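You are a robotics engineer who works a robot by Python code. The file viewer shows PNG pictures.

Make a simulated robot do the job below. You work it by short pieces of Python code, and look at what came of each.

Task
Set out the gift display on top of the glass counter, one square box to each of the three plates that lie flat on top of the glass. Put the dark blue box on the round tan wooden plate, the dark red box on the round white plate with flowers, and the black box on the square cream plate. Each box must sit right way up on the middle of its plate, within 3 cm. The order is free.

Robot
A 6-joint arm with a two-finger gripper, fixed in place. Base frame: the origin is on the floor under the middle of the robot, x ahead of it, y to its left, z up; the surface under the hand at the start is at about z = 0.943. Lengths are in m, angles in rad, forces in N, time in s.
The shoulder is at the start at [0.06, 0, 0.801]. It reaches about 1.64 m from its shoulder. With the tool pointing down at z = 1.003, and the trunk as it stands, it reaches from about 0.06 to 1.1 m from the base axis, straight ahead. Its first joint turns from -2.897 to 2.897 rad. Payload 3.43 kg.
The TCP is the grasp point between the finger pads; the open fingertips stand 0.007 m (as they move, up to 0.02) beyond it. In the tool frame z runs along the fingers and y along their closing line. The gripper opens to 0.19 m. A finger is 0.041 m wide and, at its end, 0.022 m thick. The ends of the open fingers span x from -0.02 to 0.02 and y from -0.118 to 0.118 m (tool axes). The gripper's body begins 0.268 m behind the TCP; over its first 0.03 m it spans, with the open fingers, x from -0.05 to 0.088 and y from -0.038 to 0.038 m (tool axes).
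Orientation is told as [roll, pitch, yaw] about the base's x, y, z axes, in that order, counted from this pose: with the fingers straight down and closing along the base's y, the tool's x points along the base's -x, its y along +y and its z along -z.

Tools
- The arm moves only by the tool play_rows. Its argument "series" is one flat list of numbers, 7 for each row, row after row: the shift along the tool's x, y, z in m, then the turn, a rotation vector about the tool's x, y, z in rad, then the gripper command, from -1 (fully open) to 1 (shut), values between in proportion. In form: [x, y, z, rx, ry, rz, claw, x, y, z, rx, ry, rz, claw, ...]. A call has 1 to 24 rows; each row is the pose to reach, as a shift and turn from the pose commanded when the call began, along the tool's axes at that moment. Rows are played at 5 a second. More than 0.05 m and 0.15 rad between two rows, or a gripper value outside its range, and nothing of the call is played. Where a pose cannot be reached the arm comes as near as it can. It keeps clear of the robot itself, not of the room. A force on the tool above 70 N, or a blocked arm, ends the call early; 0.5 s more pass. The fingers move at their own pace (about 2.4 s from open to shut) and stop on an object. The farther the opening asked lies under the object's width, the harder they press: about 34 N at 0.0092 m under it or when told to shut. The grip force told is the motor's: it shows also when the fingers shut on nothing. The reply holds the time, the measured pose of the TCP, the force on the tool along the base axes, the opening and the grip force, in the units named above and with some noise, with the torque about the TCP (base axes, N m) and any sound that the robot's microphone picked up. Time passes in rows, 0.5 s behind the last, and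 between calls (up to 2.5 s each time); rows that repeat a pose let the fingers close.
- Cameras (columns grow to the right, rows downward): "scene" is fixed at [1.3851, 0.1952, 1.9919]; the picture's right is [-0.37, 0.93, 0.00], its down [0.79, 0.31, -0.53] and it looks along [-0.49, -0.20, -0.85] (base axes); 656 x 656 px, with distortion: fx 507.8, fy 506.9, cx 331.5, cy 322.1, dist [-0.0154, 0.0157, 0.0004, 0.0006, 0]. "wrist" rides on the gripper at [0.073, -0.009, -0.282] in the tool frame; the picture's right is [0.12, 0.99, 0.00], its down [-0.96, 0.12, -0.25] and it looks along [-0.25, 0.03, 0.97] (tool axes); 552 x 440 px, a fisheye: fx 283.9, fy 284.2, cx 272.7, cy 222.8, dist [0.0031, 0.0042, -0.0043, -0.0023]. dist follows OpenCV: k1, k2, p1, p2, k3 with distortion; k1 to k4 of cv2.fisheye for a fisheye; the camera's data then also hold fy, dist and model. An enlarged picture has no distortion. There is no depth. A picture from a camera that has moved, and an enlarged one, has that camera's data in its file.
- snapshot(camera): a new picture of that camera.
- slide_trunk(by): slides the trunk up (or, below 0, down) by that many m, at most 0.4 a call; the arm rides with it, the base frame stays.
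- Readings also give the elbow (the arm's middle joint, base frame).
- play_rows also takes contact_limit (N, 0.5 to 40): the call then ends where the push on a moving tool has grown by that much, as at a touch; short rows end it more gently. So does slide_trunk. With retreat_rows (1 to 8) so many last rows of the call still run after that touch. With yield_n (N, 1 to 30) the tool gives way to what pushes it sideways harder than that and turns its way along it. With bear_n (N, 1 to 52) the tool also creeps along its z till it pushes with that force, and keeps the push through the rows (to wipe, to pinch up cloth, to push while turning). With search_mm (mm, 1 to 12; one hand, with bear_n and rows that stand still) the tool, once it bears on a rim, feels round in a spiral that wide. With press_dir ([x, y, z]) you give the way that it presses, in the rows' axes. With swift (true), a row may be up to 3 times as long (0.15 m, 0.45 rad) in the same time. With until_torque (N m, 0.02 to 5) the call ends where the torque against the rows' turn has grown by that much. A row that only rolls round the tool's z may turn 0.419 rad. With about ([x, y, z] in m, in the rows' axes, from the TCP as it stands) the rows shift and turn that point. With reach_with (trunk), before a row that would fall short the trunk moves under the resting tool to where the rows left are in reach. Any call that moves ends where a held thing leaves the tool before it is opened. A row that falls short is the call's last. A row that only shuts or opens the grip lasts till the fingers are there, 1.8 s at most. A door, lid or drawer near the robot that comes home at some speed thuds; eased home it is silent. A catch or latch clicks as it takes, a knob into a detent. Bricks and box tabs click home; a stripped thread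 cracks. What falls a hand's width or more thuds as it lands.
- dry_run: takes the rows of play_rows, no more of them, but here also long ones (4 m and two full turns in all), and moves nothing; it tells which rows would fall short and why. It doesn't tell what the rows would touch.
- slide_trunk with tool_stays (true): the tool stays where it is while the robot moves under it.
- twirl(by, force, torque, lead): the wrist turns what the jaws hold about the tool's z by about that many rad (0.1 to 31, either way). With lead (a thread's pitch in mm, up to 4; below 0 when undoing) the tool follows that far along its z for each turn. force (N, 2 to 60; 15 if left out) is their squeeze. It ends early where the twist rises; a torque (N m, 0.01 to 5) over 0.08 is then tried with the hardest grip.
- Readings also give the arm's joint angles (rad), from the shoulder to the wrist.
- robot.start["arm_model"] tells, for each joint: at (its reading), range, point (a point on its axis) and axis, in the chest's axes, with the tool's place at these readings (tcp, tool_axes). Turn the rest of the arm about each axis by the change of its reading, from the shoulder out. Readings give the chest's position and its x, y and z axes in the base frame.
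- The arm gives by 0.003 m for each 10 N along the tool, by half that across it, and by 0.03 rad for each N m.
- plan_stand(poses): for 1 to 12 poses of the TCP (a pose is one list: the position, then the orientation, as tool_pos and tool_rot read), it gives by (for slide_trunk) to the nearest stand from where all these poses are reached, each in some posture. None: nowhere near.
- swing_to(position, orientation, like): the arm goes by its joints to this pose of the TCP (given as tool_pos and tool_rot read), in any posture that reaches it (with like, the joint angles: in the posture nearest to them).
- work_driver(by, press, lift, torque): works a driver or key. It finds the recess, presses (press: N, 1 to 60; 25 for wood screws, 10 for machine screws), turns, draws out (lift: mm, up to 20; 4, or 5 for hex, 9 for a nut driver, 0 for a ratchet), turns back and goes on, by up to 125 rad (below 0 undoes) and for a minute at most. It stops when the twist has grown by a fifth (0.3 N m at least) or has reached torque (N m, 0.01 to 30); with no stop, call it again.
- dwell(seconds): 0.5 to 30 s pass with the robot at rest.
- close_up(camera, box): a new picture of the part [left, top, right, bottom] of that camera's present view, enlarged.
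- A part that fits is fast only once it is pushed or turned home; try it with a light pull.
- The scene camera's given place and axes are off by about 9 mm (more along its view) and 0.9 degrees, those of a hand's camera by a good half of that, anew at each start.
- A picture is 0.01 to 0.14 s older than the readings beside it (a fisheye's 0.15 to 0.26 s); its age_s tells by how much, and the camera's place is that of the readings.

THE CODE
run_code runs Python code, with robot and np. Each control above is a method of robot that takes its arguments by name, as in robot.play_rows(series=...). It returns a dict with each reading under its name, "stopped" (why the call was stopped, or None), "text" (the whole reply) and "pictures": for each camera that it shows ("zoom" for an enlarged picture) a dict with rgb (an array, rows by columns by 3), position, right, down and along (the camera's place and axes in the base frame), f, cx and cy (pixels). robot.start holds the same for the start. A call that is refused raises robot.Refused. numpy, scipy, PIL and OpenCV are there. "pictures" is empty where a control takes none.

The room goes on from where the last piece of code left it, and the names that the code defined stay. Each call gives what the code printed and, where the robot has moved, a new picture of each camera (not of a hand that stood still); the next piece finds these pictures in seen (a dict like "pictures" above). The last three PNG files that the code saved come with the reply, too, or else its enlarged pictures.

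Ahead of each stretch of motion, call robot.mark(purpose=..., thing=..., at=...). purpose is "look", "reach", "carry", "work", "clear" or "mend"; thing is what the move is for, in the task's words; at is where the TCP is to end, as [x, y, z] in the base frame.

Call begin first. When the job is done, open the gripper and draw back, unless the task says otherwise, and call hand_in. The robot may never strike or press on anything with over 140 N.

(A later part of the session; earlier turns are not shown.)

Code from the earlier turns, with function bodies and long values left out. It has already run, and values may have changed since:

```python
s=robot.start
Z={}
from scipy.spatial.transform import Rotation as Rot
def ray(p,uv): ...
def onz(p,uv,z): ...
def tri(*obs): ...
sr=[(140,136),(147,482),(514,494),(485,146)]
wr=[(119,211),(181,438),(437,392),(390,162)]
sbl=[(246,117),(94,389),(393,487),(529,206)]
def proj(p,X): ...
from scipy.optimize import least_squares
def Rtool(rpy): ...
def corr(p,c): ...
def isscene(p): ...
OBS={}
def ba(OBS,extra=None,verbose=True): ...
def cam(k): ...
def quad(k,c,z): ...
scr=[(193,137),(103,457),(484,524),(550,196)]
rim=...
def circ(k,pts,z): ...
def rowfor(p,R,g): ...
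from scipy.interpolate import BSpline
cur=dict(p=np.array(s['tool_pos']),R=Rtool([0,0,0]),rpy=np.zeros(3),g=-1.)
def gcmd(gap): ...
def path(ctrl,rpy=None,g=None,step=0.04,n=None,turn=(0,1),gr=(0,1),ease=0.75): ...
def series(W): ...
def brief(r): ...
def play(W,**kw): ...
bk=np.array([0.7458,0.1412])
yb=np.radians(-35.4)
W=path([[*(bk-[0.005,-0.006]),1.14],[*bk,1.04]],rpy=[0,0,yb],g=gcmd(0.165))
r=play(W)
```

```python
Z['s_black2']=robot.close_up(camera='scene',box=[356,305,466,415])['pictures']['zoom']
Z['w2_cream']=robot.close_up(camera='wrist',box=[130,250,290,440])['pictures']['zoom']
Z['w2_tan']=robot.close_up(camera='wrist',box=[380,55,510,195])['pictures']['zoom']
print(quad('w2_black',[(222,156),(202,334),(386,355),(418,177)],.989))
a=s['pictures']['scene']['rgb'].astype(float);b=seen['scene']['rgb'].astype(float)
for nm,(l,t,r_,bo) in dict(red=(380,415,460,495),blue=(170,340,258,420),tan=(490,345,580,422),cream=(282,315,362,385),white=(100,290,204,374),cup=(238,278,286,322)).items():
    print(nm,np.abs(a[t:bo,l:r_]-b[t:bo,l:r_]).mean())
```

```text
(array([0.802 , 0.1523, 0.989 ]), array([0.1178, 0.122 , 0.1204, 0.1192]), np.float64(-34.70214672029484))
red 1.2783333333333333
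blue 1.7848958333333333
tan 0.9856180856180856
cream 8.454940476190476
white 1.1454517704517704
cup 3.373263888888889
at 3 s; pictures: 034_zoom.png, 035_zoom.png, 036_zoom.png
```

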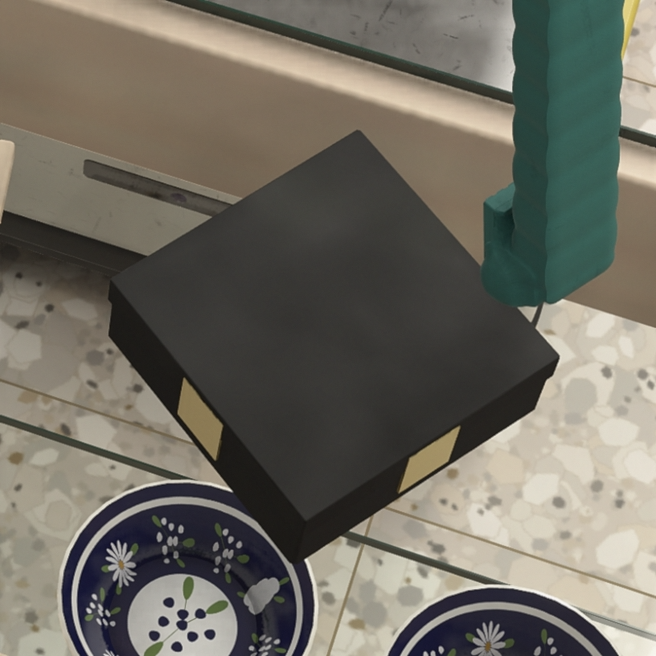

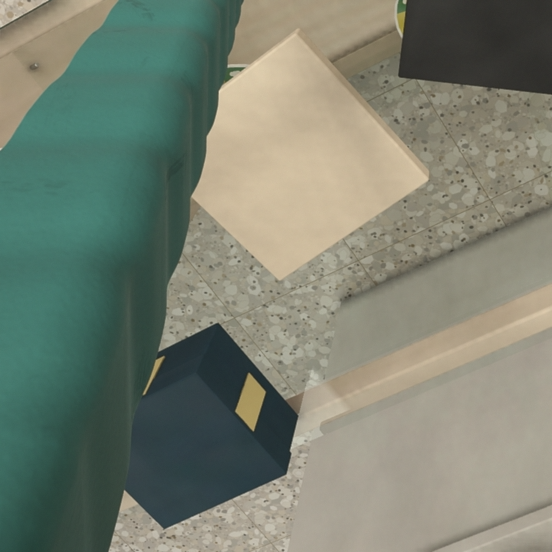

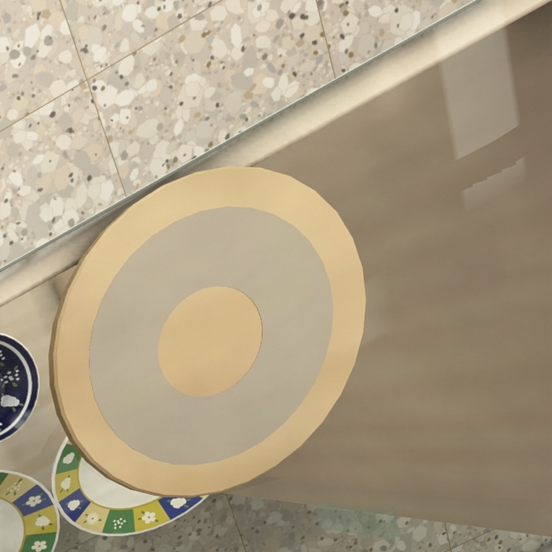

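```python
sb2=[(359,129),(109,281),(305,521),(560,357)];wb2=[(222,156),(202,334),(386,355),(418,177)]
for i in range(3): OBS['bkn%d'%i]=[('s_black2',sb2[i]),('w2_black',wb2[i])]
OBS['tan']=[('s_tan',(327,311)),('w2_tan',(210,341))]
OBS['cr2'].append(('w2_cream',(428,181)))
OBS['cr1']=[('s_cream',scr[1]),('w2_cream',(280,281))]
OBS['cr3']=[('s_cream',scr[3]),('w2_cream',(295,33))]
OBS['bl1']=[('s_blue',sbl[1]),('w2_cream',(163,529))]
OBS['bl2']=[('s_blue',sbl[2]),('w2_cream',(287,474))]
cs,cw,P=ba(OBS)
zt=P['bk0'][2]
for k,c in(('s_black2',sb2),('w2_black',wb2),('s_red',sr),('s_blue',sbl),('w_red',wr)): print(k,quad(k,c,zt))
print('cream',quad('s_cream',scr,P['cr2'][2]))
print('white',circ('z1',rim,.960))
```

```text
cost 56.84420858905171 scene [-0.0056 -0.0025 -0.0016] [0.7952 0.0764 0.384 ] wrist [-0.0016  0.0018  0.0021] [ 0.5913  0.989  -0.4239]
bk0 [0.6557 0.1283 0.9882]
rd0 [0.9747 0.1536 0.988 ]
bk1 [0.756  0.0577 0.9882]
rd1 [1.0883 0.1929 0.9879]
bk2 [0.8258 0.1565 0.9883]
rd2 [1.0492 0.3068 0.9882]
bk3 [0.7273 0.2261 0.9883]
rd3 [0.9356 0.2688 0.9883]
rose [ 0.9634 -0.4418  0.9445]
f1 [ 0.9721 -0.3731  0.952 ]
f2 [ 0.9075 -0.5253  0.9513]
f3 [ 0.8896 -0.3844  0.9509]
f4 [ 1.0215 -0.4407  0.949 ]
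cr2 [0.9076 0.0383 0.9598]
btn [ 0.0852 -0.1838  0.3104]
led [0.1888 0.1099 0.5589]
472 [ 0.1896 -0.0263  0.5582]
scr [0.1789 0.153  0.57  ]
holeL [ 0.2743 -0.2211  0.298 ]
holeR [0.277  0.2199 0.2978]
padL [0.7077 0.1156 1.2937]
padR [0.708  0.3033 1.2941]
bkn0 [0.7194 0.1391 0.9874]
bkn1 [0.8179 0.0701 0.9869]
bkn2 [0.8892 0.17   0.987 ]
tan [0.7547 0.4297 0.966 ]
cr1 [ 0.9348 -0.1064  0.9584]
cr3 [0.7641 0.0146 0.9621]
bl1 [ 1.0754 -0.2965  0.9878]
bl2 [ 1.0714 -0.1764  0.9884]
s_black2 (array([0.809 , 0.156 , 0.9882]), array([0.1225, 0.1203, 0.1214, 0.1211]), np.float64(-35.079319450997986))
w2_black (array([0.8014, 0.154 , 0.9882]), array([0.1182, 0.1228, 0.121 , 0.1205]), np.float64(-34.81490029816971))
s_red (array([1.0113, 0.2305, 0.9882]), array([0.1205, 0.1207, 0.1207, 0.1209]), np.float64(19.17185211885038))
s_blue (array([ 1.0122, -0.2401,  0.9882]), array([0.1209, 0.1197, 0.1201, 0.119 ]), np.float64(2.400674872275467))
w_red (array([1.0121, 0.2305, 0.9882]), array([0.1199, 0.1203, 0.1194, 0.122 ]), np.float64(18.613100771482465))
cream (array([ 0.8481, -0.0475,  0.9598]), array([0.149 , 0.1481, 0.1488, 0.1479]), np.float64(10.101488374487948))
white (array([ 0.9408, -0.4475,  0.1119]), np.float64(0.002595694725185893))
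at 3 s; pictures: none, as the robot has not moved
```

```python
Z['w3_black']=robot.close_up(camera='wrist',box=[160,130,400,370])['pictures']['zoom']
Z['s_black3']=robot.close_up(camera='scene',box=[356,305,466,415])['pictures']['zoom']
for k in('w2_black','w3_black','w2_cream','w2_tan'): print(k,{a:b for a,b in Z[k].items() if a!='rgb'})
print(onz(cam('s2'),(309,360),zt),onz(cam('s_black2'),sb2[0],zt))
```

```text
w2_black {'position': array([0.6788, 0.178 , 1.3213]), 'right': array([0.4794, 0.8776, 0.0025]), 'down': array([ 0.8491, -0.4646,  0.2512]), 'along': array([ 0.2216, -0.1183, -0.968 ]), 'f': 553.6, 'cx': 256.5, 'cy': 206.0, 'age_s': 0.206}
w3_black {'position': array([0.6788, 0.178 , 1.3213]), 'right': array([0.4794, 0.8776, 0.0025]), 'down': array([ 0.8491, -0.4646,  0.2512]), 'along': array([ 0.2216, -0.1183, -0.968 ]), 'f': 553.6, 'cx': 256.5, 'cy': 206.0, 'age_s': 0.206}
w2_cream {'position': array([0.6788, 0.178 , 1.3213]), 'right': array([0.4794, 0.8776, 0.0025]), 'down': array([ 0.8491, -0.4646,  0.2512]), 'along': array([ 0.2216, -0.1183, -0.968 ]), 'f': 560.3, 'cx': 453.6, 'cy': -54.1, 'age_s': 0.206}
w2_tan {'position': array([0.6788, 0.178 , 1.3213]), 'right': array([0.4794, 0.8776, 0.0025]), 'down': array([ 0.8491, -0.4646,  0.2512]), 'along': array([ 0.2216, -0.1183, -0.968 ]), 'f': 586.5, 'cx': -233.7, 'cy': 583.3, 'age_s': 0.206}
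[0.7245 0.1414 0.9882] [0.7238 0.1416 0.9882]
at 3 s; pictures: 037_zoom.png, 038_zoom.png
```

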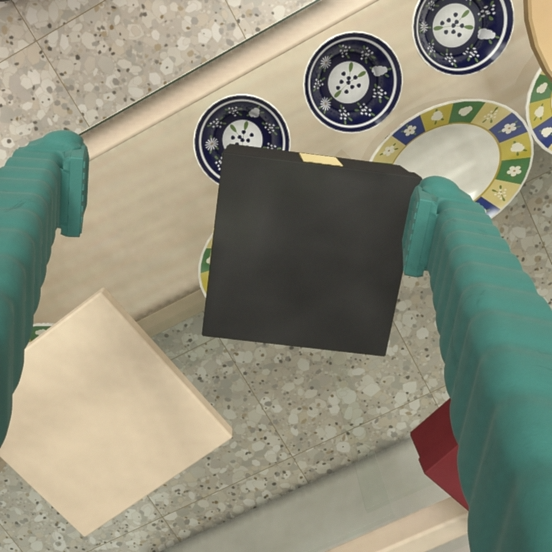

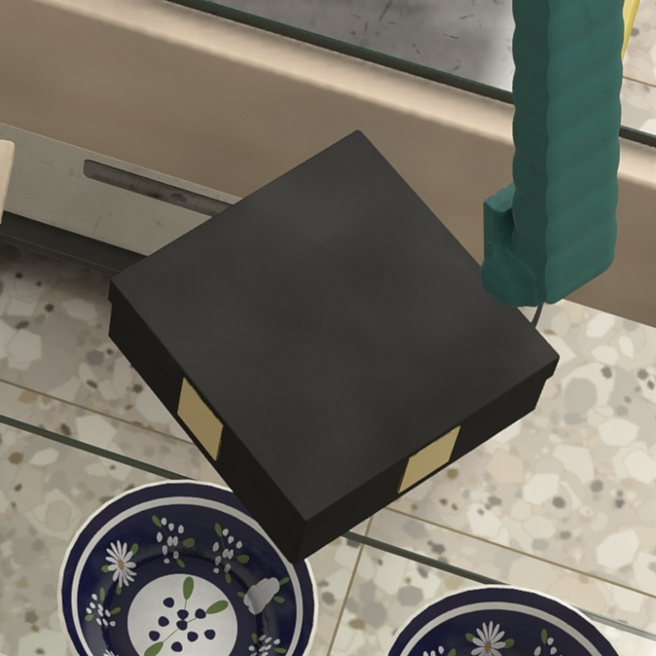

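```python
for i in range(3): OBS.pop('bkn%d'%i,None)
cs,cw,P=ba(OBS)
zt=P['bk0'][2]
for k,c in(('s_black2',sb2),('w2_black',wb2),('s_red',sr),('s_blue',sbl),('w_red',wr)): print(k,quad(k,c,zt))
print('cream',quad('s_cream',scr,P['cr2'][2]))
print('white',circ('z1',rim,.960))
```

```text
cost 13.67498308871984 scene [-0.003  -0.0042 -0.0018] [ 0.546  -0.1769  0.6558] wrist [-0.0011  0.0003  0.0056] [-0.0954  0.692  -0.5661]
bk0 [0.6622 0.1273 0.9915]
rd0 [0.9799 0.1522 0.9914]
bk1 [0.7618 0.0571 0.9916]
rd1 [1.0937 0.1913 0.9915]
bk2 [0.8313 0.1552 0.9917]
rd2 [1.0543 0.3048 0.9916]
bk3 [0.7333 0.2242 0.9916]
rd3 [0.9407 0.2669 0.9916]
rose [ 0.9691 -0.4402  0.9511]
f1 [ 0.9777 -0.372   0.9581]
f2 [ 0.9133 -0.5231  0.9576]
f3 [ 0.8956 -0.3832  0.9563]
f4 [ 1.0269 -0.4391  0.9561]
cr2 [0.9128 0.0362 0.96  ]
btn [ 0.1126 -0.1805  0.3302]
led [0.2088 0.1079 0.5689]
472 [ 0.2098 -0.0261  0.5692]
scr [0.1989 0.1503 0.5795]
holeL [ 0.2978 -0.216   0.3216]
holeR [0.3005 0.2145 0.3215]
padL [0.7117 0.1141 1.288 ]
padR [0.7117 0.304  1.2881]
tan [0.7574 0.4285 0.9577]
cr1 [ 0.9385 -0.1091  0.9589]
cr3 [0.7673 0.0117 0.9596]
bl1 [ 1.0789 -0.2986  0.9916]
bl2 [ 1.0747 -0.1782  0.9918]
s_black2 (array([0.8164, 0.1547, 0.9915]), array([0.1213, 0.1196, 0.1203, 0.1204]), np.float64(-35.24822322770036))
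w2_black (array([0.8016, 0.1516, 0.9915]), array([0.1166, 0.1208, 0.1192, 0.1179]), np.float64(-34.66167894756797))
s_red (array([1.0174, 0.2285, 0.9915]), array([0.1198, 0.12  , 0.1199, 0.1202]), np.float64(19.040155681264707))
s_blue (array([ 1.0167, -0.2407,  0.9915]), array([0.1203, 0.1196, 0.1194, 0.1188]), np.float64(2.184066889779277))
w_red (array([1.017 , 0.2289, 0.9915]), array([0.1204, 0.1201, 0.1196, 0.1215]), np.float64(18.7757387216681))
cream (array([ 0.8529, -0.0489,  0.96  ]), array([0.1484, 0.148 , 0.1481, 0.1478]), np.float64(9.902789523038306))
white (array([ 0.9438, -0.45  ,  0.1119]), np.float64(0.002529240366446861))
at 3 s; pictures: none, as the robot has not moved
```

```python
bk=np.array([0.8165,0.1548])
robot.mark(purpose='reach',thing='black box',at=[*bk.tolist(),0.972])
r=play(path([[*bk,1.028]],n=4))
Z['w4']=robot.close_up(camera='wrist',box=[160,120,380,340])['pictures']['zoom']
Z['s4']=robot.close_up(camera='scene',box=[356,305,466,415])['pictures']['zoom']
```

```text
{'stopped': None, 'clock': 3.8, 'tool_pos': [0.8125, 0.1531, 1.0279], 'tool_rot': [-0.001, 0.003, -0.619], 'force': [1.3, 0.1, -0.1], 'wrist_torque': [0.01, -0.01, 0.03], 'finger_gap': 0.1645, 'grasp_force': 0.1} []
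at 4 s; pictures: scene, wrist, 040_zoom.png, 041_zoom.png
```

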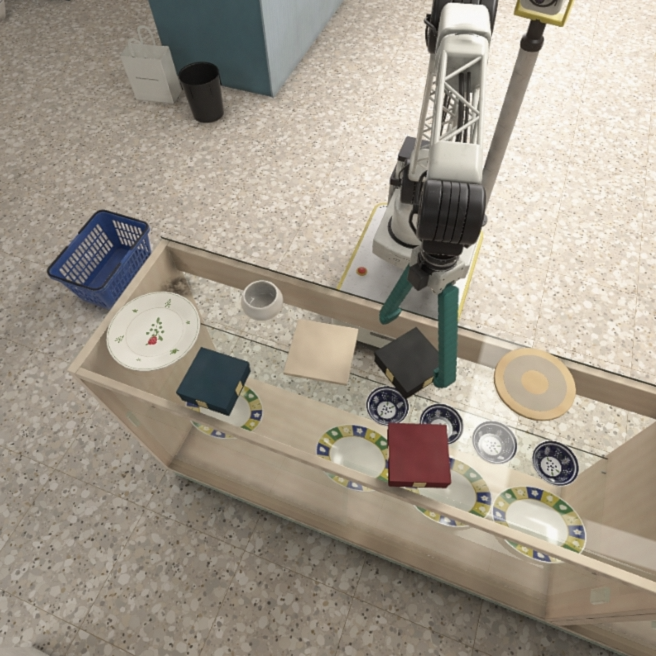

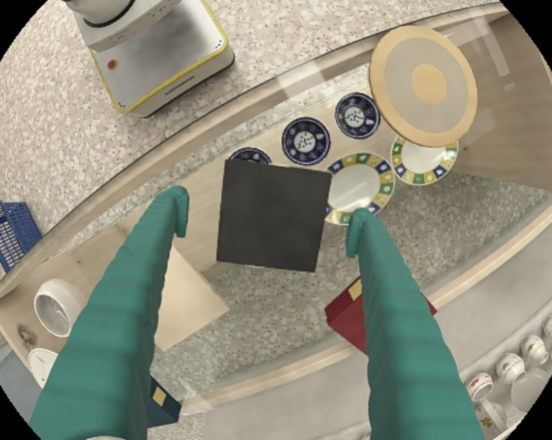

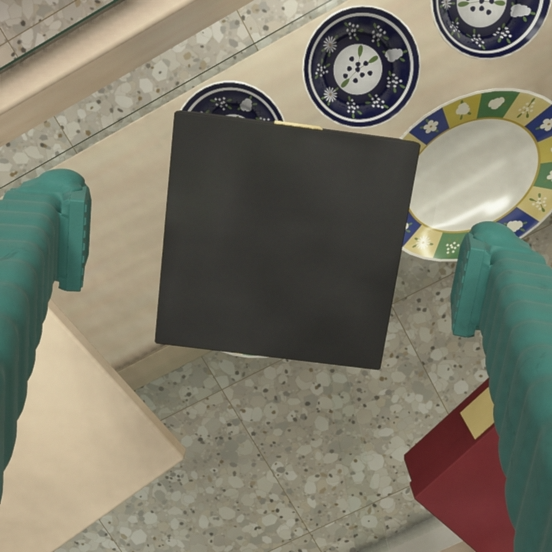

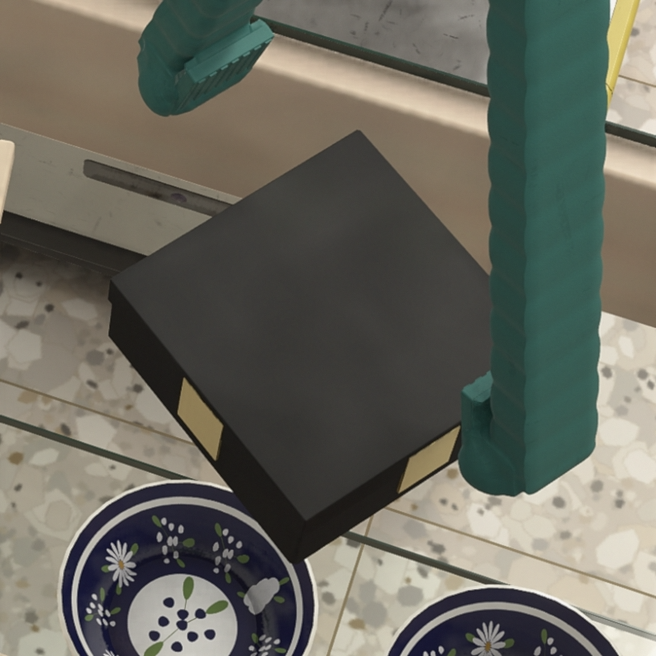

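```python
q=quad('w4',[(174,111),(155,343),(380,370),(420,142)],.989);print(q)
assert np.linalg.norm(q[0][:2]-bk)<0.008
bk=(bk+q[0][:2])/2
robot.mark(purpose='reach',thing='black box',at=[*bk.tolist(),0.971])
W=path([[*bk,0.971]],g=gcmd(0.15),n=5,gr=(0.4,1))
W+=[(W[-1][0],W[-1][1],gcmd(0.112))]
r=play(W)
Z['s5']=robot.close_up(camera='scene',box=[356,305,466,415])['pictures']['zoom']
Z['w5']=robot.close_up(camera='wrist',box=[160,120,380,340])['pictures']['zoom']
```

```text
(array([0.8174, 0.1561, 0.989 ]), array([0.1209, 0.1211, 0.122 , 0.121 ]), np.float64(-35.237088191994005))
{'stopped': None, 'clock': 6.2, 'tool_pos': [0.8144, 0.1543, 0.9691], 'tool_rot': [0.003, -0.001, -0.619], 'force': [-1.0, 0.6, 0.2], 'wrist_torque': [-0.05, -0.05, 0.02], 'finger_gap': 0.122, 'grasp_force': 32.2} []
at 6 s; pictures: scene, wrist, 044_zoom.png, 045_zoom.png
```

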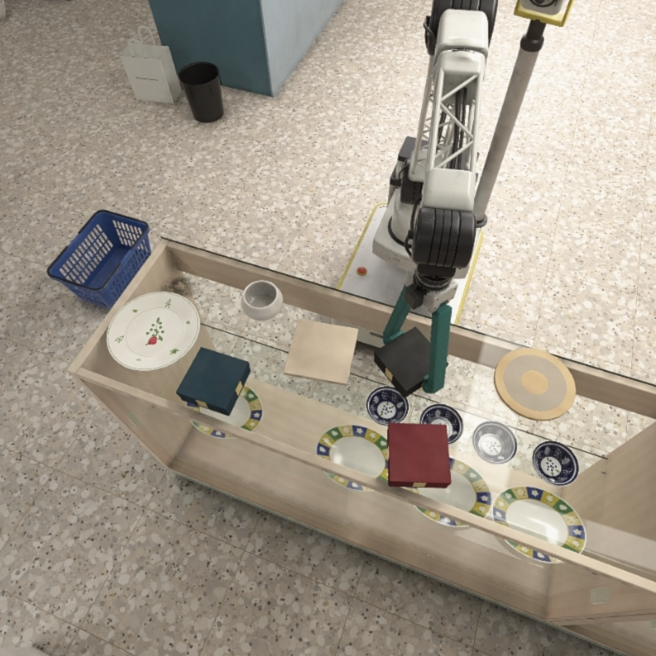

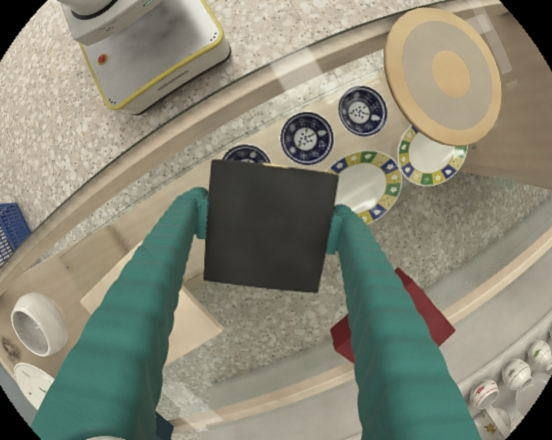

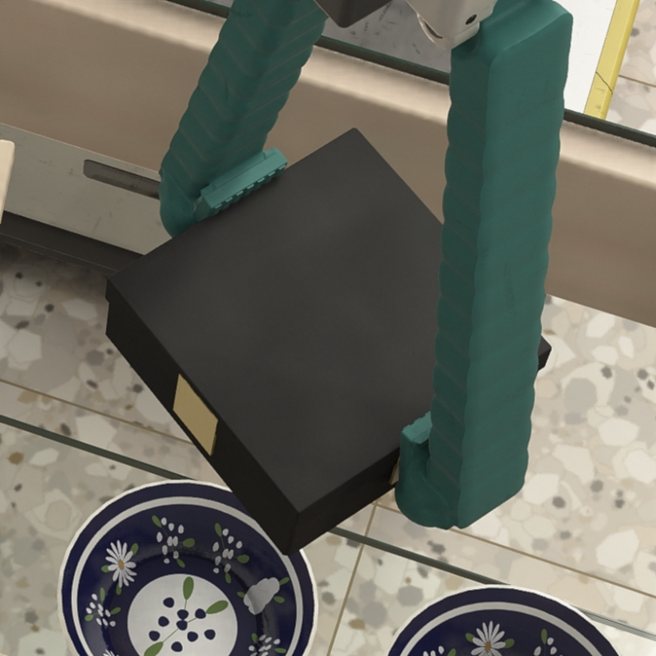

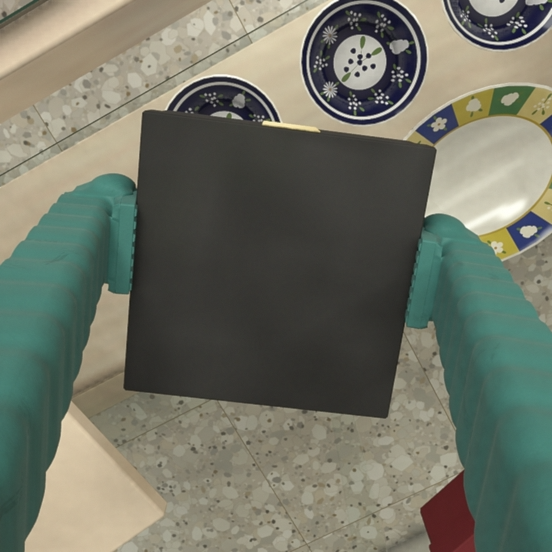

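```python
cr=np.array([0.8525,-0.0495]);yc=np.radians(9.9)
robot.mark(purpose='carry',thing='black box',at=[*cr.tolist(),0.984])
r=play(path([[*bk,1.06],[*cr,1.07],[*cr,1.0]],rpy=[0,0,yc],turn=(0.1,0.92),n=13))
Z['s6']=robot.close_up(camera='scene',box=[266,286,376,396])['pictures']['zoom']
Z['w6']=robot.close_up(camera='wrist',box=[160,120,380,340])['pictures']['zoom']
```

```text
{'stopped': None, 'clock': 9.2, 'tool_pos': [0.8512, -0.0494, 1.0002], 'tool_rot': [0.0, 0.001, 0.172], 'force': [0.4, -0.1, -1.1], 'wrist_torque': [0.01, 0.04, 0.03], 'finger_gap': 0.122, 'grasp_force': 32.0} []
at 9 s; pictures: scene, wrist, 048_zoom.png, 049_zoom.png
```

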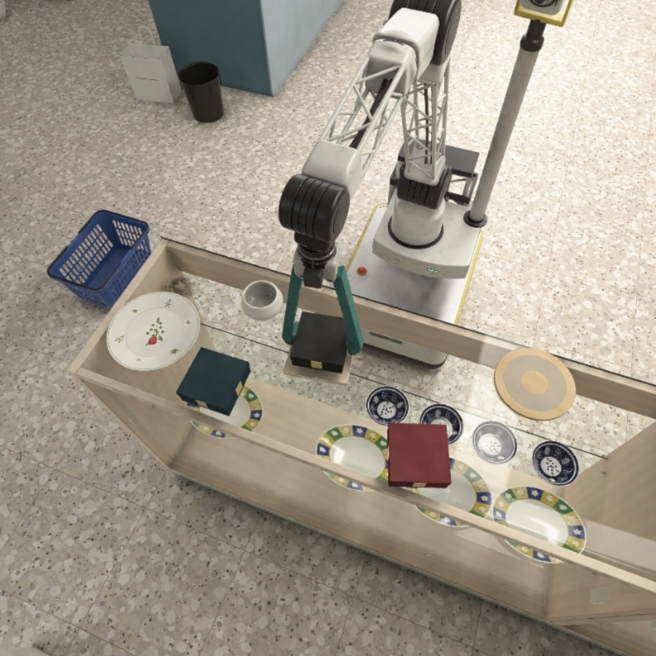

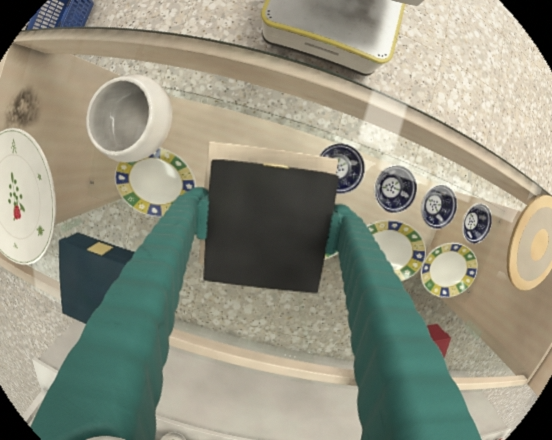

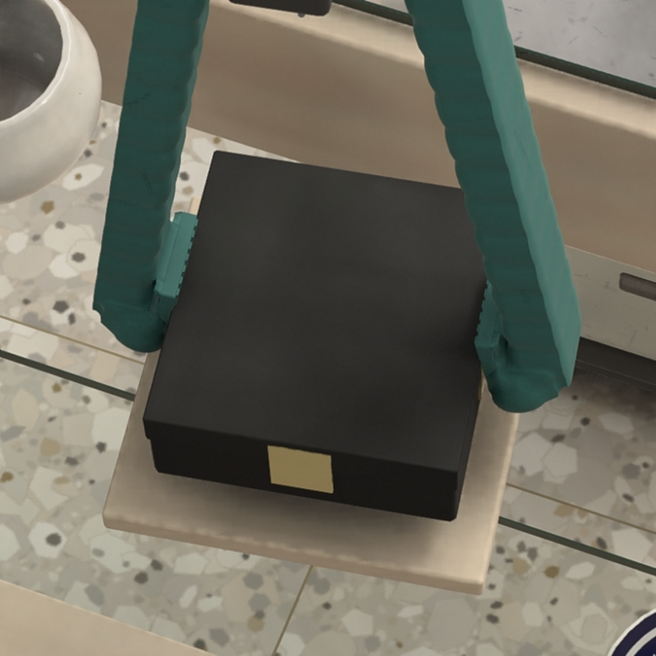

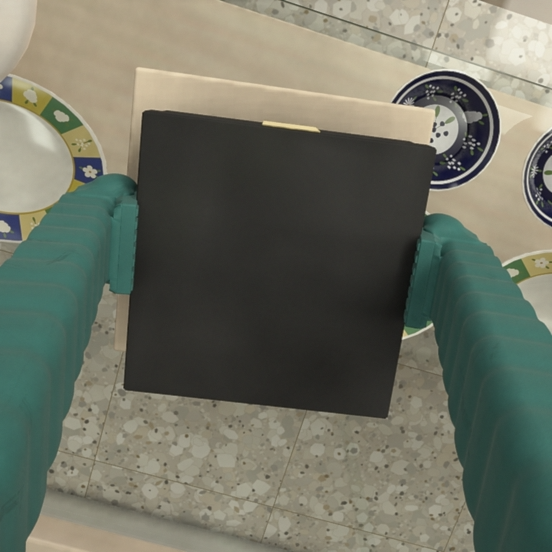

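```python
robot.mark(purpose='carry',thing='black box',at=[*cr.tolist(),0.982])
r=play(path([[*cr,0.974]],n=8,ease=0),contact_limit=4)
print(r['text'])
```

```text
{'stopped': "stopped in row 7: the force on the tool changed by as much as was asked; the commanded pose now lies on the row's line, as far along as the tool got", 'clock': 11.1, 'tool_pos': [0.8503, -0.0494, 0.9826], 'tool_rot': [0.0, 0.001, 0.172], 'force': [-0.8, -0.6, -0.9], 'wrist_torque': [-0.01, -0.02, 0.02], 'finger_gap': 0.122, 'grasp_force': 32.0} []
clock: 11.1
tool_pos: [0.8503, -0.0494, 0.9826]
tool_rot: [0.0, 0.001, 0.172]
force: [-0.8, -0.6, -0.9]
wrist_torque: [-0.01, -0.02, 0.02]
finger_gap: 0.122
grasp_force: 32.0
joint angles: [0.061, 0.339, 0.0, 1.431, 0.0, 1.372, -0.234]
elbow: [0.3383, -0.02, 1.4513]
joints allow a turn about the tool's z of: [3.142, -2.793]
trunk travel left (down, up): [-0.176, 0.064]
chest position: [0.0002, -0.0006, 0.7993]
chest axes: [[1.0, 0.0, -0.0001], [0.0, 1.0, 0.0], [0.0001, 0.0, 1.0]]
stopped in row 7: the force on the tool changed by as much as was asked; the commanded pose now lies on the row's line, as far along as the tool got
at 11 s; pictures: scene, wrist
```

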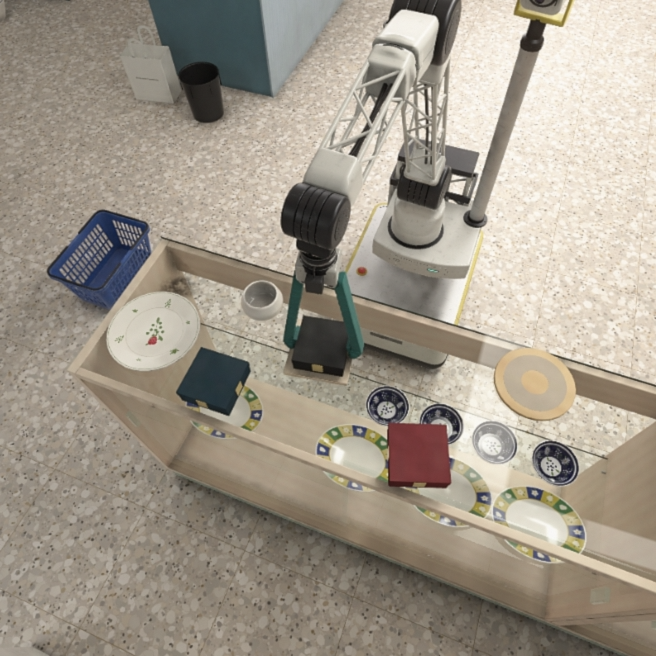

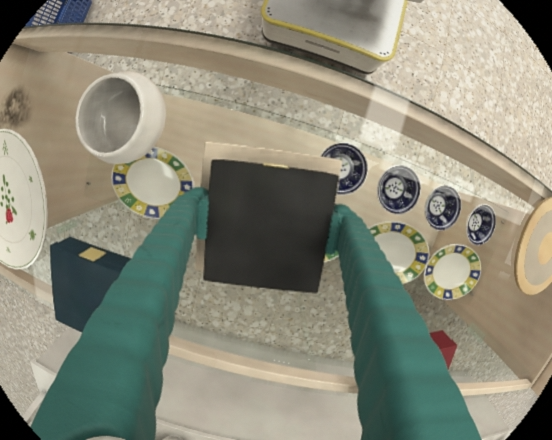

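```python
G=gcmd(0.165)
p0=cur['p'].copy()
robot.mark(purpose='clear',thing='black box',at=[float(p0[0]),float(p0[1]),1.045])
W=[(p0,cur['rpy'],gcmd(0.15))]
cur['g']=gcmd(0.15)
W+=path([[*p0[:2],1.045]],g=G,n=3,ease=0.4)
r=play(W)
bl=np.array([1.018,-0.2412]);ybl=np.radians(2.2)
W=path([[p0[0]+.03,p0[1]-.03,1.08],[*(bl+[-.025,.02]),1.075],[*bl,1.03]],rpy=[0,0,ybl],n=10)
d=robot.dry_run(series=series(W));print(d['text'])
if 'every row' in d['text']:
    robot.mark(purpose='reach',thing='dark blue box',at=[*bl.tolist(),0.971])
    r=play(W)
Z['w7']=robot.close_up(camera='wrist',box=[160,120,380,340])['pictures']['zoom']
Z['s7']=robot.close_up(camera='scene',box=[150,250,370,470])['pictures']['zoom']
```

```text
{'stopped': None, 'clock': 13.0, 'tool_pos': [0.8494, -0.0475, 1.0418], 'tool_rot': [-0.002, -0.001, 0.174], 'force': [0.9, -0.1, -0.4], 'wrist_torque': [-0.04, 0.0, 0.02], 'finger_gap': 0.1652, 'grasp_force': 0.1} []
every row is in reach
{'stopped': None, 'clock': 15.5, 'tool_pos': [1.017, -0.2404, 1.0277], 'tool_rot': [0.003, 0.004, 0.04], 'force': [-0.6, 0.1, -0.2], 'wrist_torque': [-0.01, 0.03, -0.01], 'finger_gap': 0.1652, 'grasp_force': 0.1} []
at 15 s; pictures: scene, wrist, 056_zoom.png, 057_zoom.png
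```

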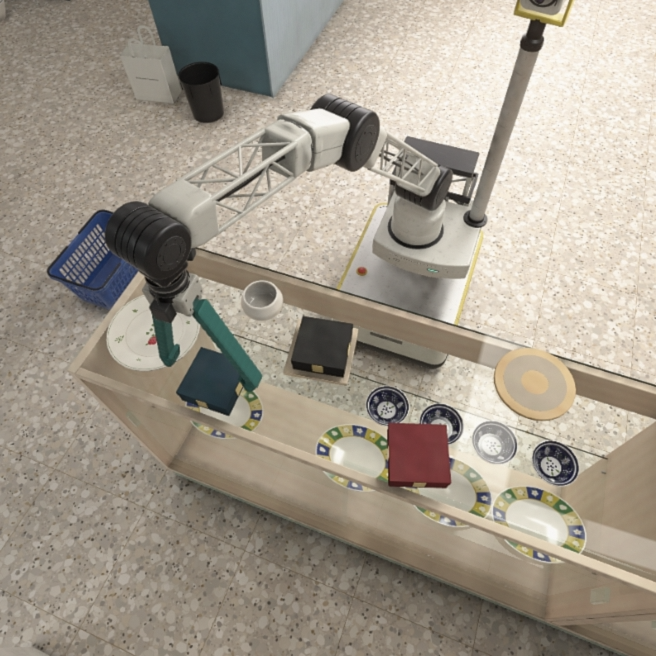

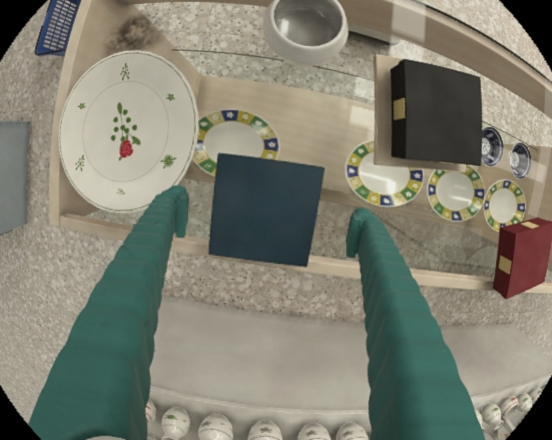

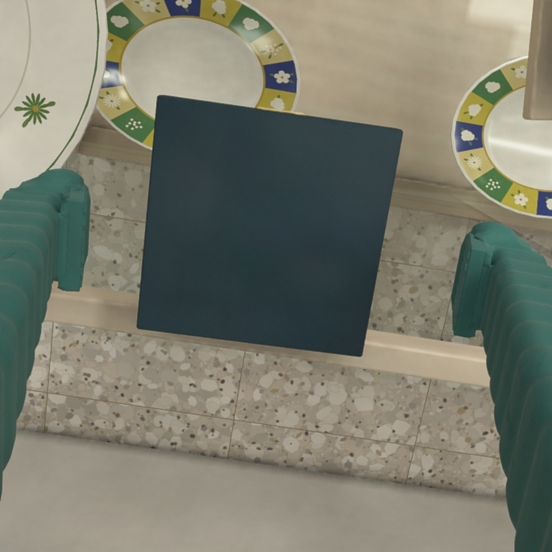

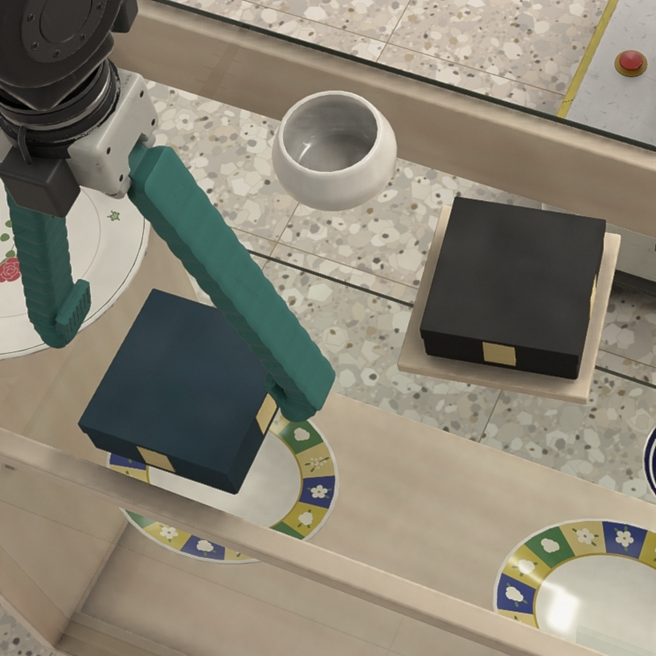

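```python
q=quad('w7',[(157,95),(137,328),(362,357),(403,129)],.989);print(q)
assert np.linalg.norm(q[0][:2]-bl)<0.008
bl=(bl+q[0][:2])/2
robot.mark(purpose='reach',thing='dark blue box',at=[*bl.tolist(),0.972])
W=path([[*bl,0.972]],g=gcmd(0.146),n=5,gr=(0.0,0.6))
W+=[(W[-1][0],W[-1][1],gcmd(0.112))]
r=play(W)
Z['w8']=robot.close_up(camera='wrist',box=[160,120,380,340])['pictures']['zoom']
```

```text
(array([ 1.0159, -0.2468,  0.989 ]), array([0.1208, 0.1212, 0.1218, 0.1212]), np.float64(2.139943030901667))
{'stopped': None, 'clock': 17.9, 'tool_pos': [1.0184, -0.2434, 0.9731], 'tool_rot': [0.005, -0.001, 0.041], 'force': [0.6, -0.4, -0.3], 'wrist_torque': [-0.1, 0.0, -0.02], 'finger_gap': 0.1211, 'grasp_force': 27.7} []
at 18 s; pictures: scene, wrist, 060_zoom.png
```

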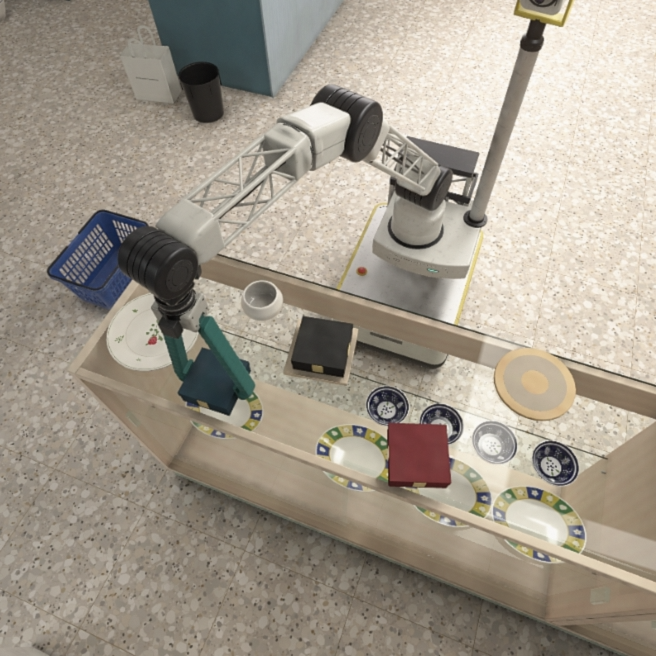

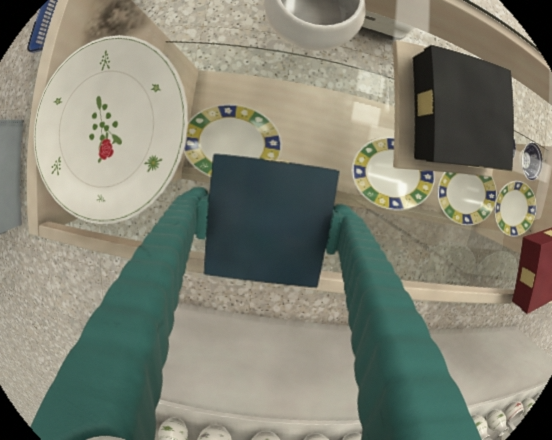

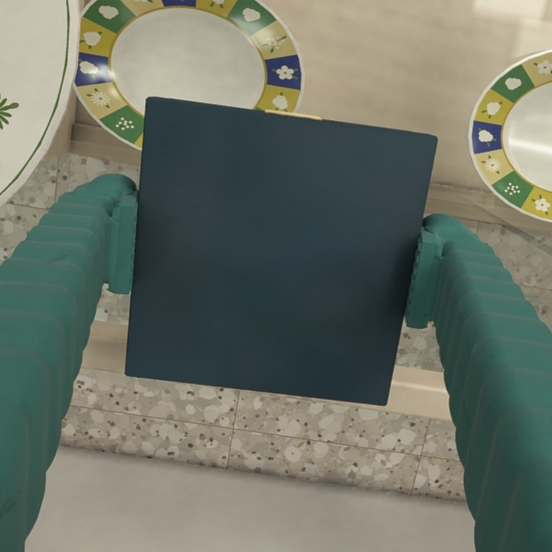

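```python
tn=np.array([0.760,0.430])
W=path([[bl[0]-.003,bl[1],1.08],[0.95,-0.13,1.125],[0.78,0.33,1.125],[*tn,1.09],[*tn,1.002]],rpy=[0,0,yc],turn=(0.15,0.9),n=24,ease=0.7)
print(max(np.linalg.norm(W[i+1][0]-W[i][0]) for i in range(len(W)-1)));print(np.array([w[0] for w in W]))
d=robot.dry_run(series=series(W));print(d['text'])
if 'every row' in d['text']:
    robot.mark(purpose='carry',thing='dark blue box',at=[*tn.tolist(),0.985])
    r=play(W)
Z['w9']=robot.close_up(camera='wrist',box=[160,100,380,320])['pictures']['zoom']
Z['s9']=robot.close_up(camera='scene',box=[480,325,590,435])['pictures']['zoom']
```

```text
0.04878646761870472
[[ 1.0164 -0.2437  0.9859]
 [ 1.0149 -0.2418  1.0055]
 [ 1.0113 -0.2365  1.0297]
 [ 1.0044 -0.2243  1.0558]
 [ 0.9929 -0.2025  1.079 ]
 [ 0.978  -0.1721  1.0954]
 [ 0.9614 -0.1363  1.1057]
 [ 0.9441 -0.0969  1.112 ]
 [ 0.9265 -0.055   1.1163]
 [ 0.9089 -0.0113  1.1193]
 [ 0.8913  0.0336  1.1213]
 [ 0.874   0.0792  1.1223]
 [ 0.857   0.1249  1.1225]
 [ 0.8406  0.1703  1.1218]
 [ 0.8249  0.2148  1.1203]
 [ 0.8101  0.2579  1.1178]
 [ 0.7966  0.2991  1.1142]
 [ 0.7846  0.3377  1.1086]
 [ 0.7745  0.3727  1.0988]
 [ 0.7669  0.4011  1.0822]
 [ 0.7624  0.419   1.0591]
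 [ 0.7606  0.427   1.0355]
 [ 0.7601  0.4295  1.0159]
 [ 0.76    0.43    1.002 ]]
every row is in reach
{'stopped': None, 'clock': 23.2, 'tool_pos': [0.7615, 0.4296, 1.0037], 'tool_rot': [0.001, 0.002, 0.176], 'force': [0.4, 0.3, -1.4], 'wrist_torque': [0.03, 0.04, -0.03], 'finger_gap': 0.1205, 'grasp_force': 26.7} []
at 23 s; pictures: scene, wrist, 064_zoom.png, 065_zoom.png
```

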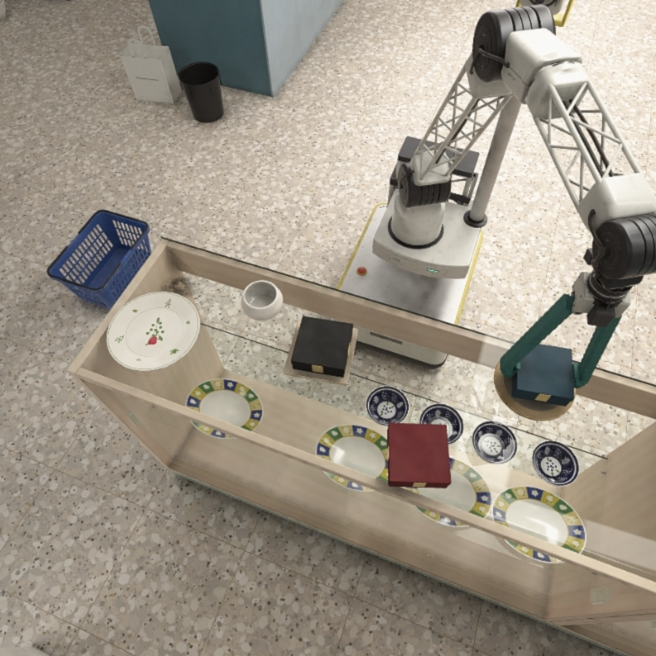

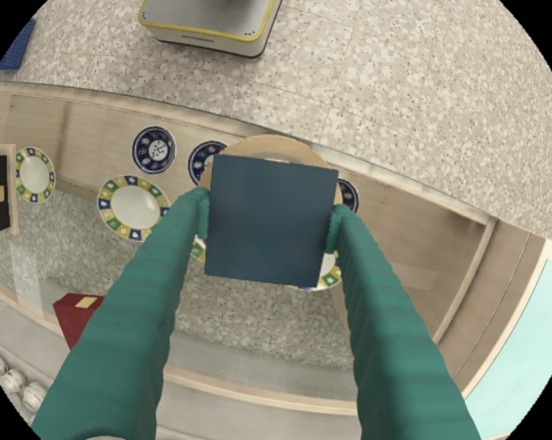

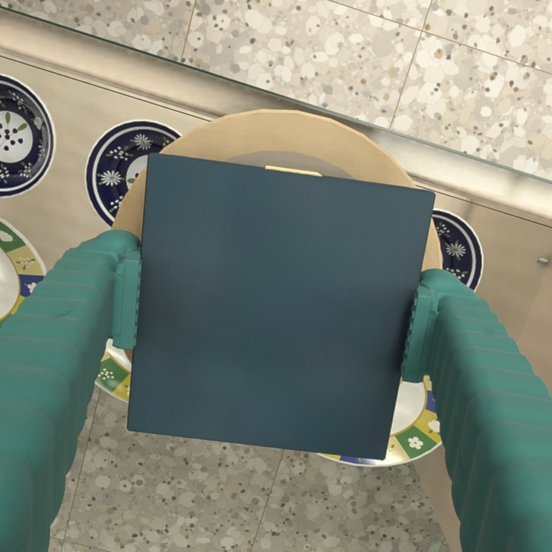

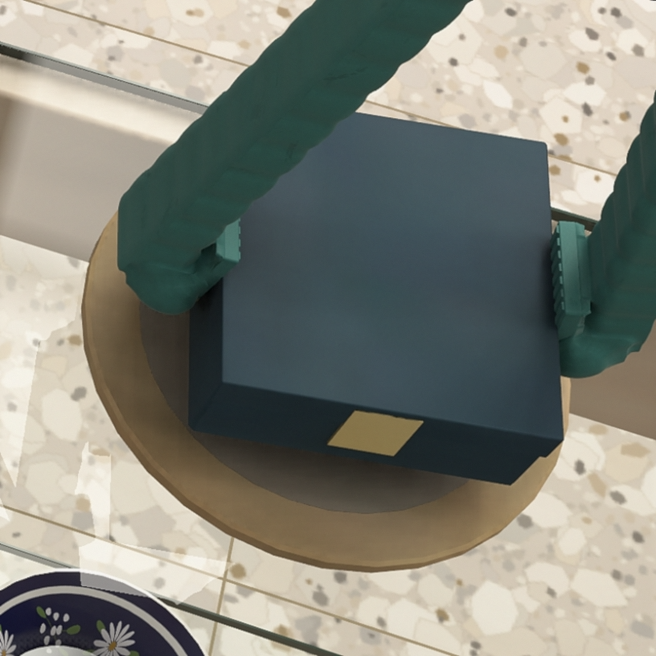

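```python
ztop=zt+(1.0037-0.9731)
c=(onz(cam('s9'),(223,381),ztop)+onz(cam('s9'),(547,142),ztop))/2;print(c,P['tan'])
assert np.linalg.norm(c[:2]-P['tan'][:2])<0.008
robot.mark(purpose='carry',thing='dark blue box',at=[*tn.tolist(),0.984])
r=play(path([[*tn,0.974]],n=8,ease=0),contact_limit=4)
Z['s10']=robot.close_up(camera='scene',box=[480,325,590,435])['pictures']['zoom']
```

```text
[0.7551 0.4295 1.0221] [0.7574 0.4285 0.9577]
{'stopped': "stopped in row 7: the force on the tool changed by as much as was asked; the commanded pose now lies on the row's line, as far along as the tool got", 'clock': 25.1, 'tool_pos': [0.7603, 0.4298, 0.9826], 'tool_rot': [0.001, 0.002, 0.176], 'force': [-0.2, -1.5, 3.0], 'wrist_torque': [0.15, -0.09, -0.03], 'finger_gap': 0.1205, 'grasp_force': 27.1} []
at 25 s; pictures: scene, wrist, 068_zoom.png
```

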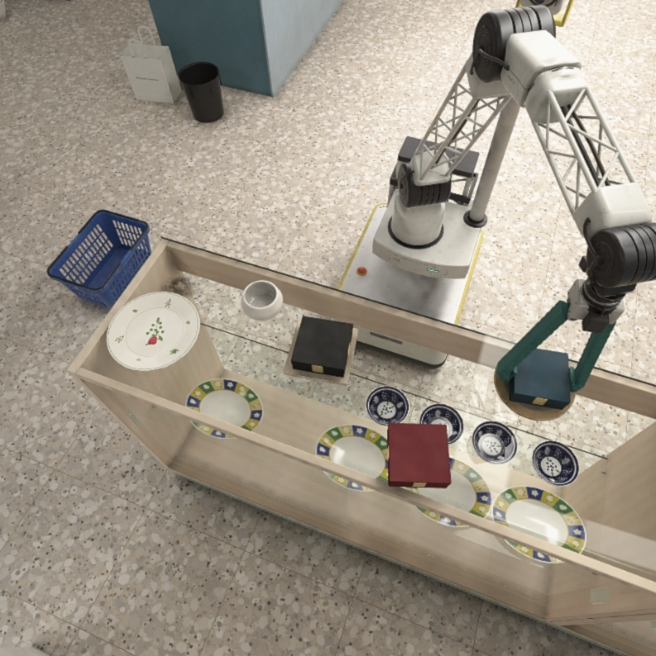

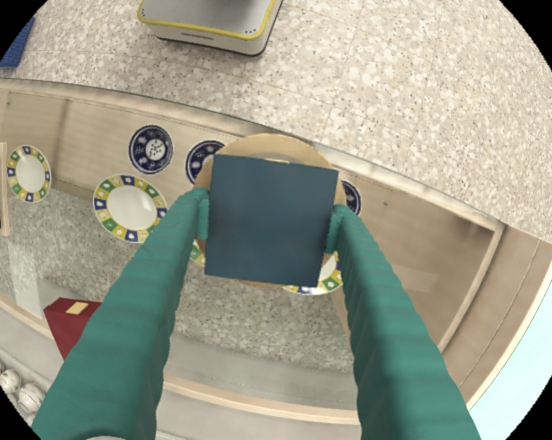

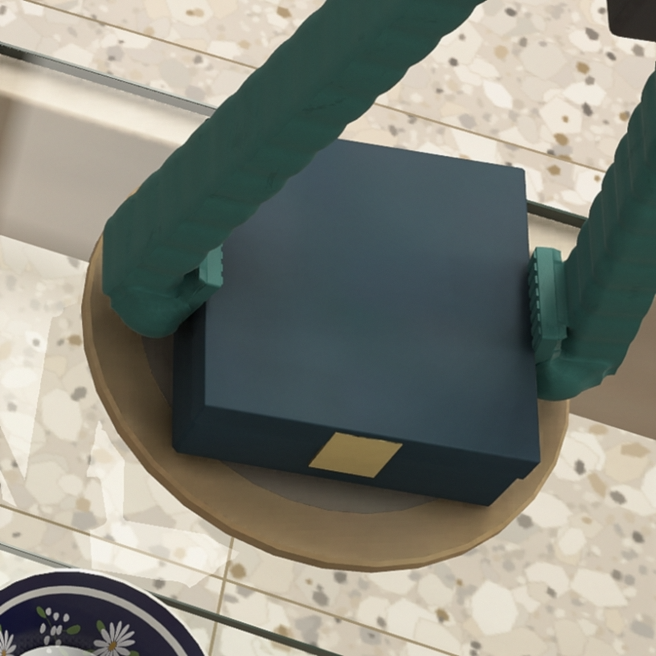

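```python
p0=cur['p'].copy()
robot.mark(purpose='clear',thing='dark blue box',at=[float(p0[0]),float(p0[1]),1.045])
W=[(p0,cur['rpy'],gcmd(0.15))]
cur['g']=gcmd(0.15)
W+=path([[*p0[:2],1.045]],g=G,n=3,ease=0.4)
r=play(W)
rd=np.array([1.017,0.229]);yr=np.radians(19.0)
W=path([[p0[0]+.04,p0[1]-.03,1.085],[*(rd+[-.03,.02]),1.075],[*rd,1.03]],rpy=[0,0,yr],n=12)
d=robot.dry_run(series=series(W));print(d['text'])
if 'every row' in d['text']:
    robot.mark(purpose='reach',thing='dark red box',at=[*rd.tolist(),0.974])
    r=play(W)
Z['w11']=robot.close_up(camera='wrist',box=[160,120,380,340])['pictures']['zoom']
Z['s11']=robot.close_up(camera='scene',box=[370,320,590,540])['pictures']['zoom']
```

```text
{'stopped': None, 'clock': 27.0, 'tool_pos': [0.761, 0.429, 1.0451], 'tool_rot': [0.006, -0.002, 0.175], 'force': [0.9, -0.3, 0.1], 'wrist_torque': [-0.01, 0.01, 0.02], 'finger_gap': 0.1646, 'grasp_force': 0.0} []
every row is in reach
{'stopped': None, 'clock': 29.9, 'tool_pos': [1.019, 0.2312, 1.0289], 'tool_rot': [0.001, 0.002, 0.328], 'force': [1.1, 0.0, -0.1], 'wrist_torque': [-0.02, 0.03, 0.0], 'finger_gap': 0.1646, 'grasp_force': 0.0} []
at 30 s; pictures: scene, wrist, 073_zoom.png, 074_zoom.png
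```

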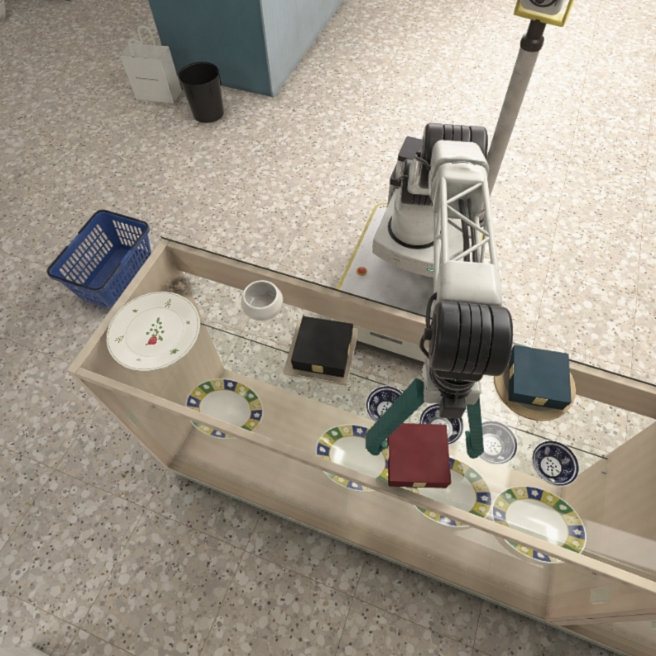

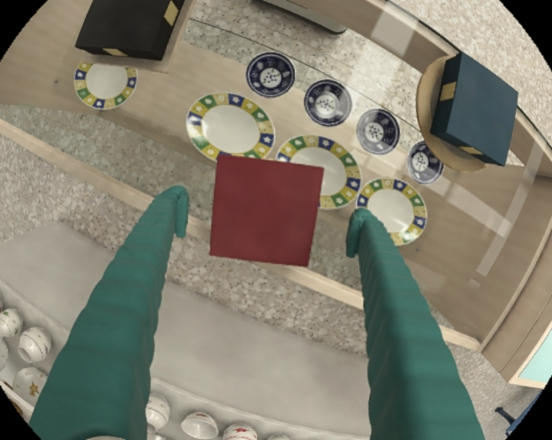

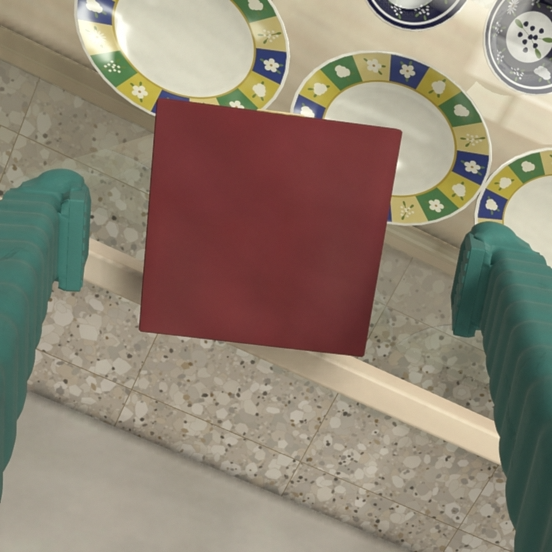

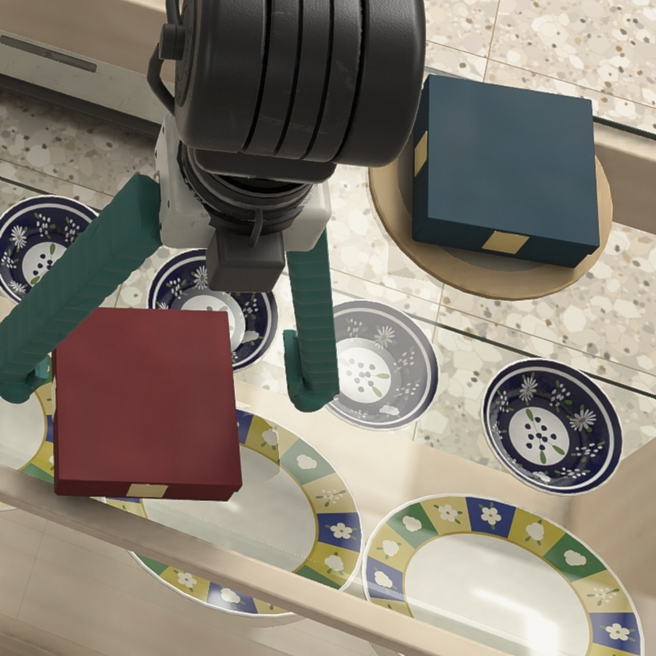

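```python
q=quad('w11',[(157,97),(139,331),(363,357),(402,129)],.989);print(q)
assert np.linalg.norm(q[0][:2]-rd)<0.008
rd=(rd+q[0][:2])/2-[0.002,0.002]
robot.mark(purpose='reach',thing='dark red box',at=[*rd.tolist(),0.973])
W=path([[*rd,0.973]],g=gcmd(0.148),n=5,gr=(0.2,0.9))
W+=[(W[-1][0],W[-1][1],gcmd(0.112))]
r=play(W)
Z['w12']=robot.close_up(camera='wrist',box=[160,120,380,340])['pictures']['zoom']
```

```text
(array([1.0209, 0.2247, 0.989 ]), array([0.1214, 0.1204, 0.1216, 0.1204]), np.float64(19.028574068456813))
{'stopped': None, 'clock': 32.3, 'tool_pos': [1.0182, 0.2253, 0.9724], 'tool_rot': [0.002, -0.002, 0.329], 'force': [0.2, -0.5, 0.0], 'wrist_torque': [0.04, 0.01, 0.04], 'finger_gap': 0.1211, 'grasp_force': 27.1} []
at 32 s; pictures: scene, wrist, 077_zoom.png
```

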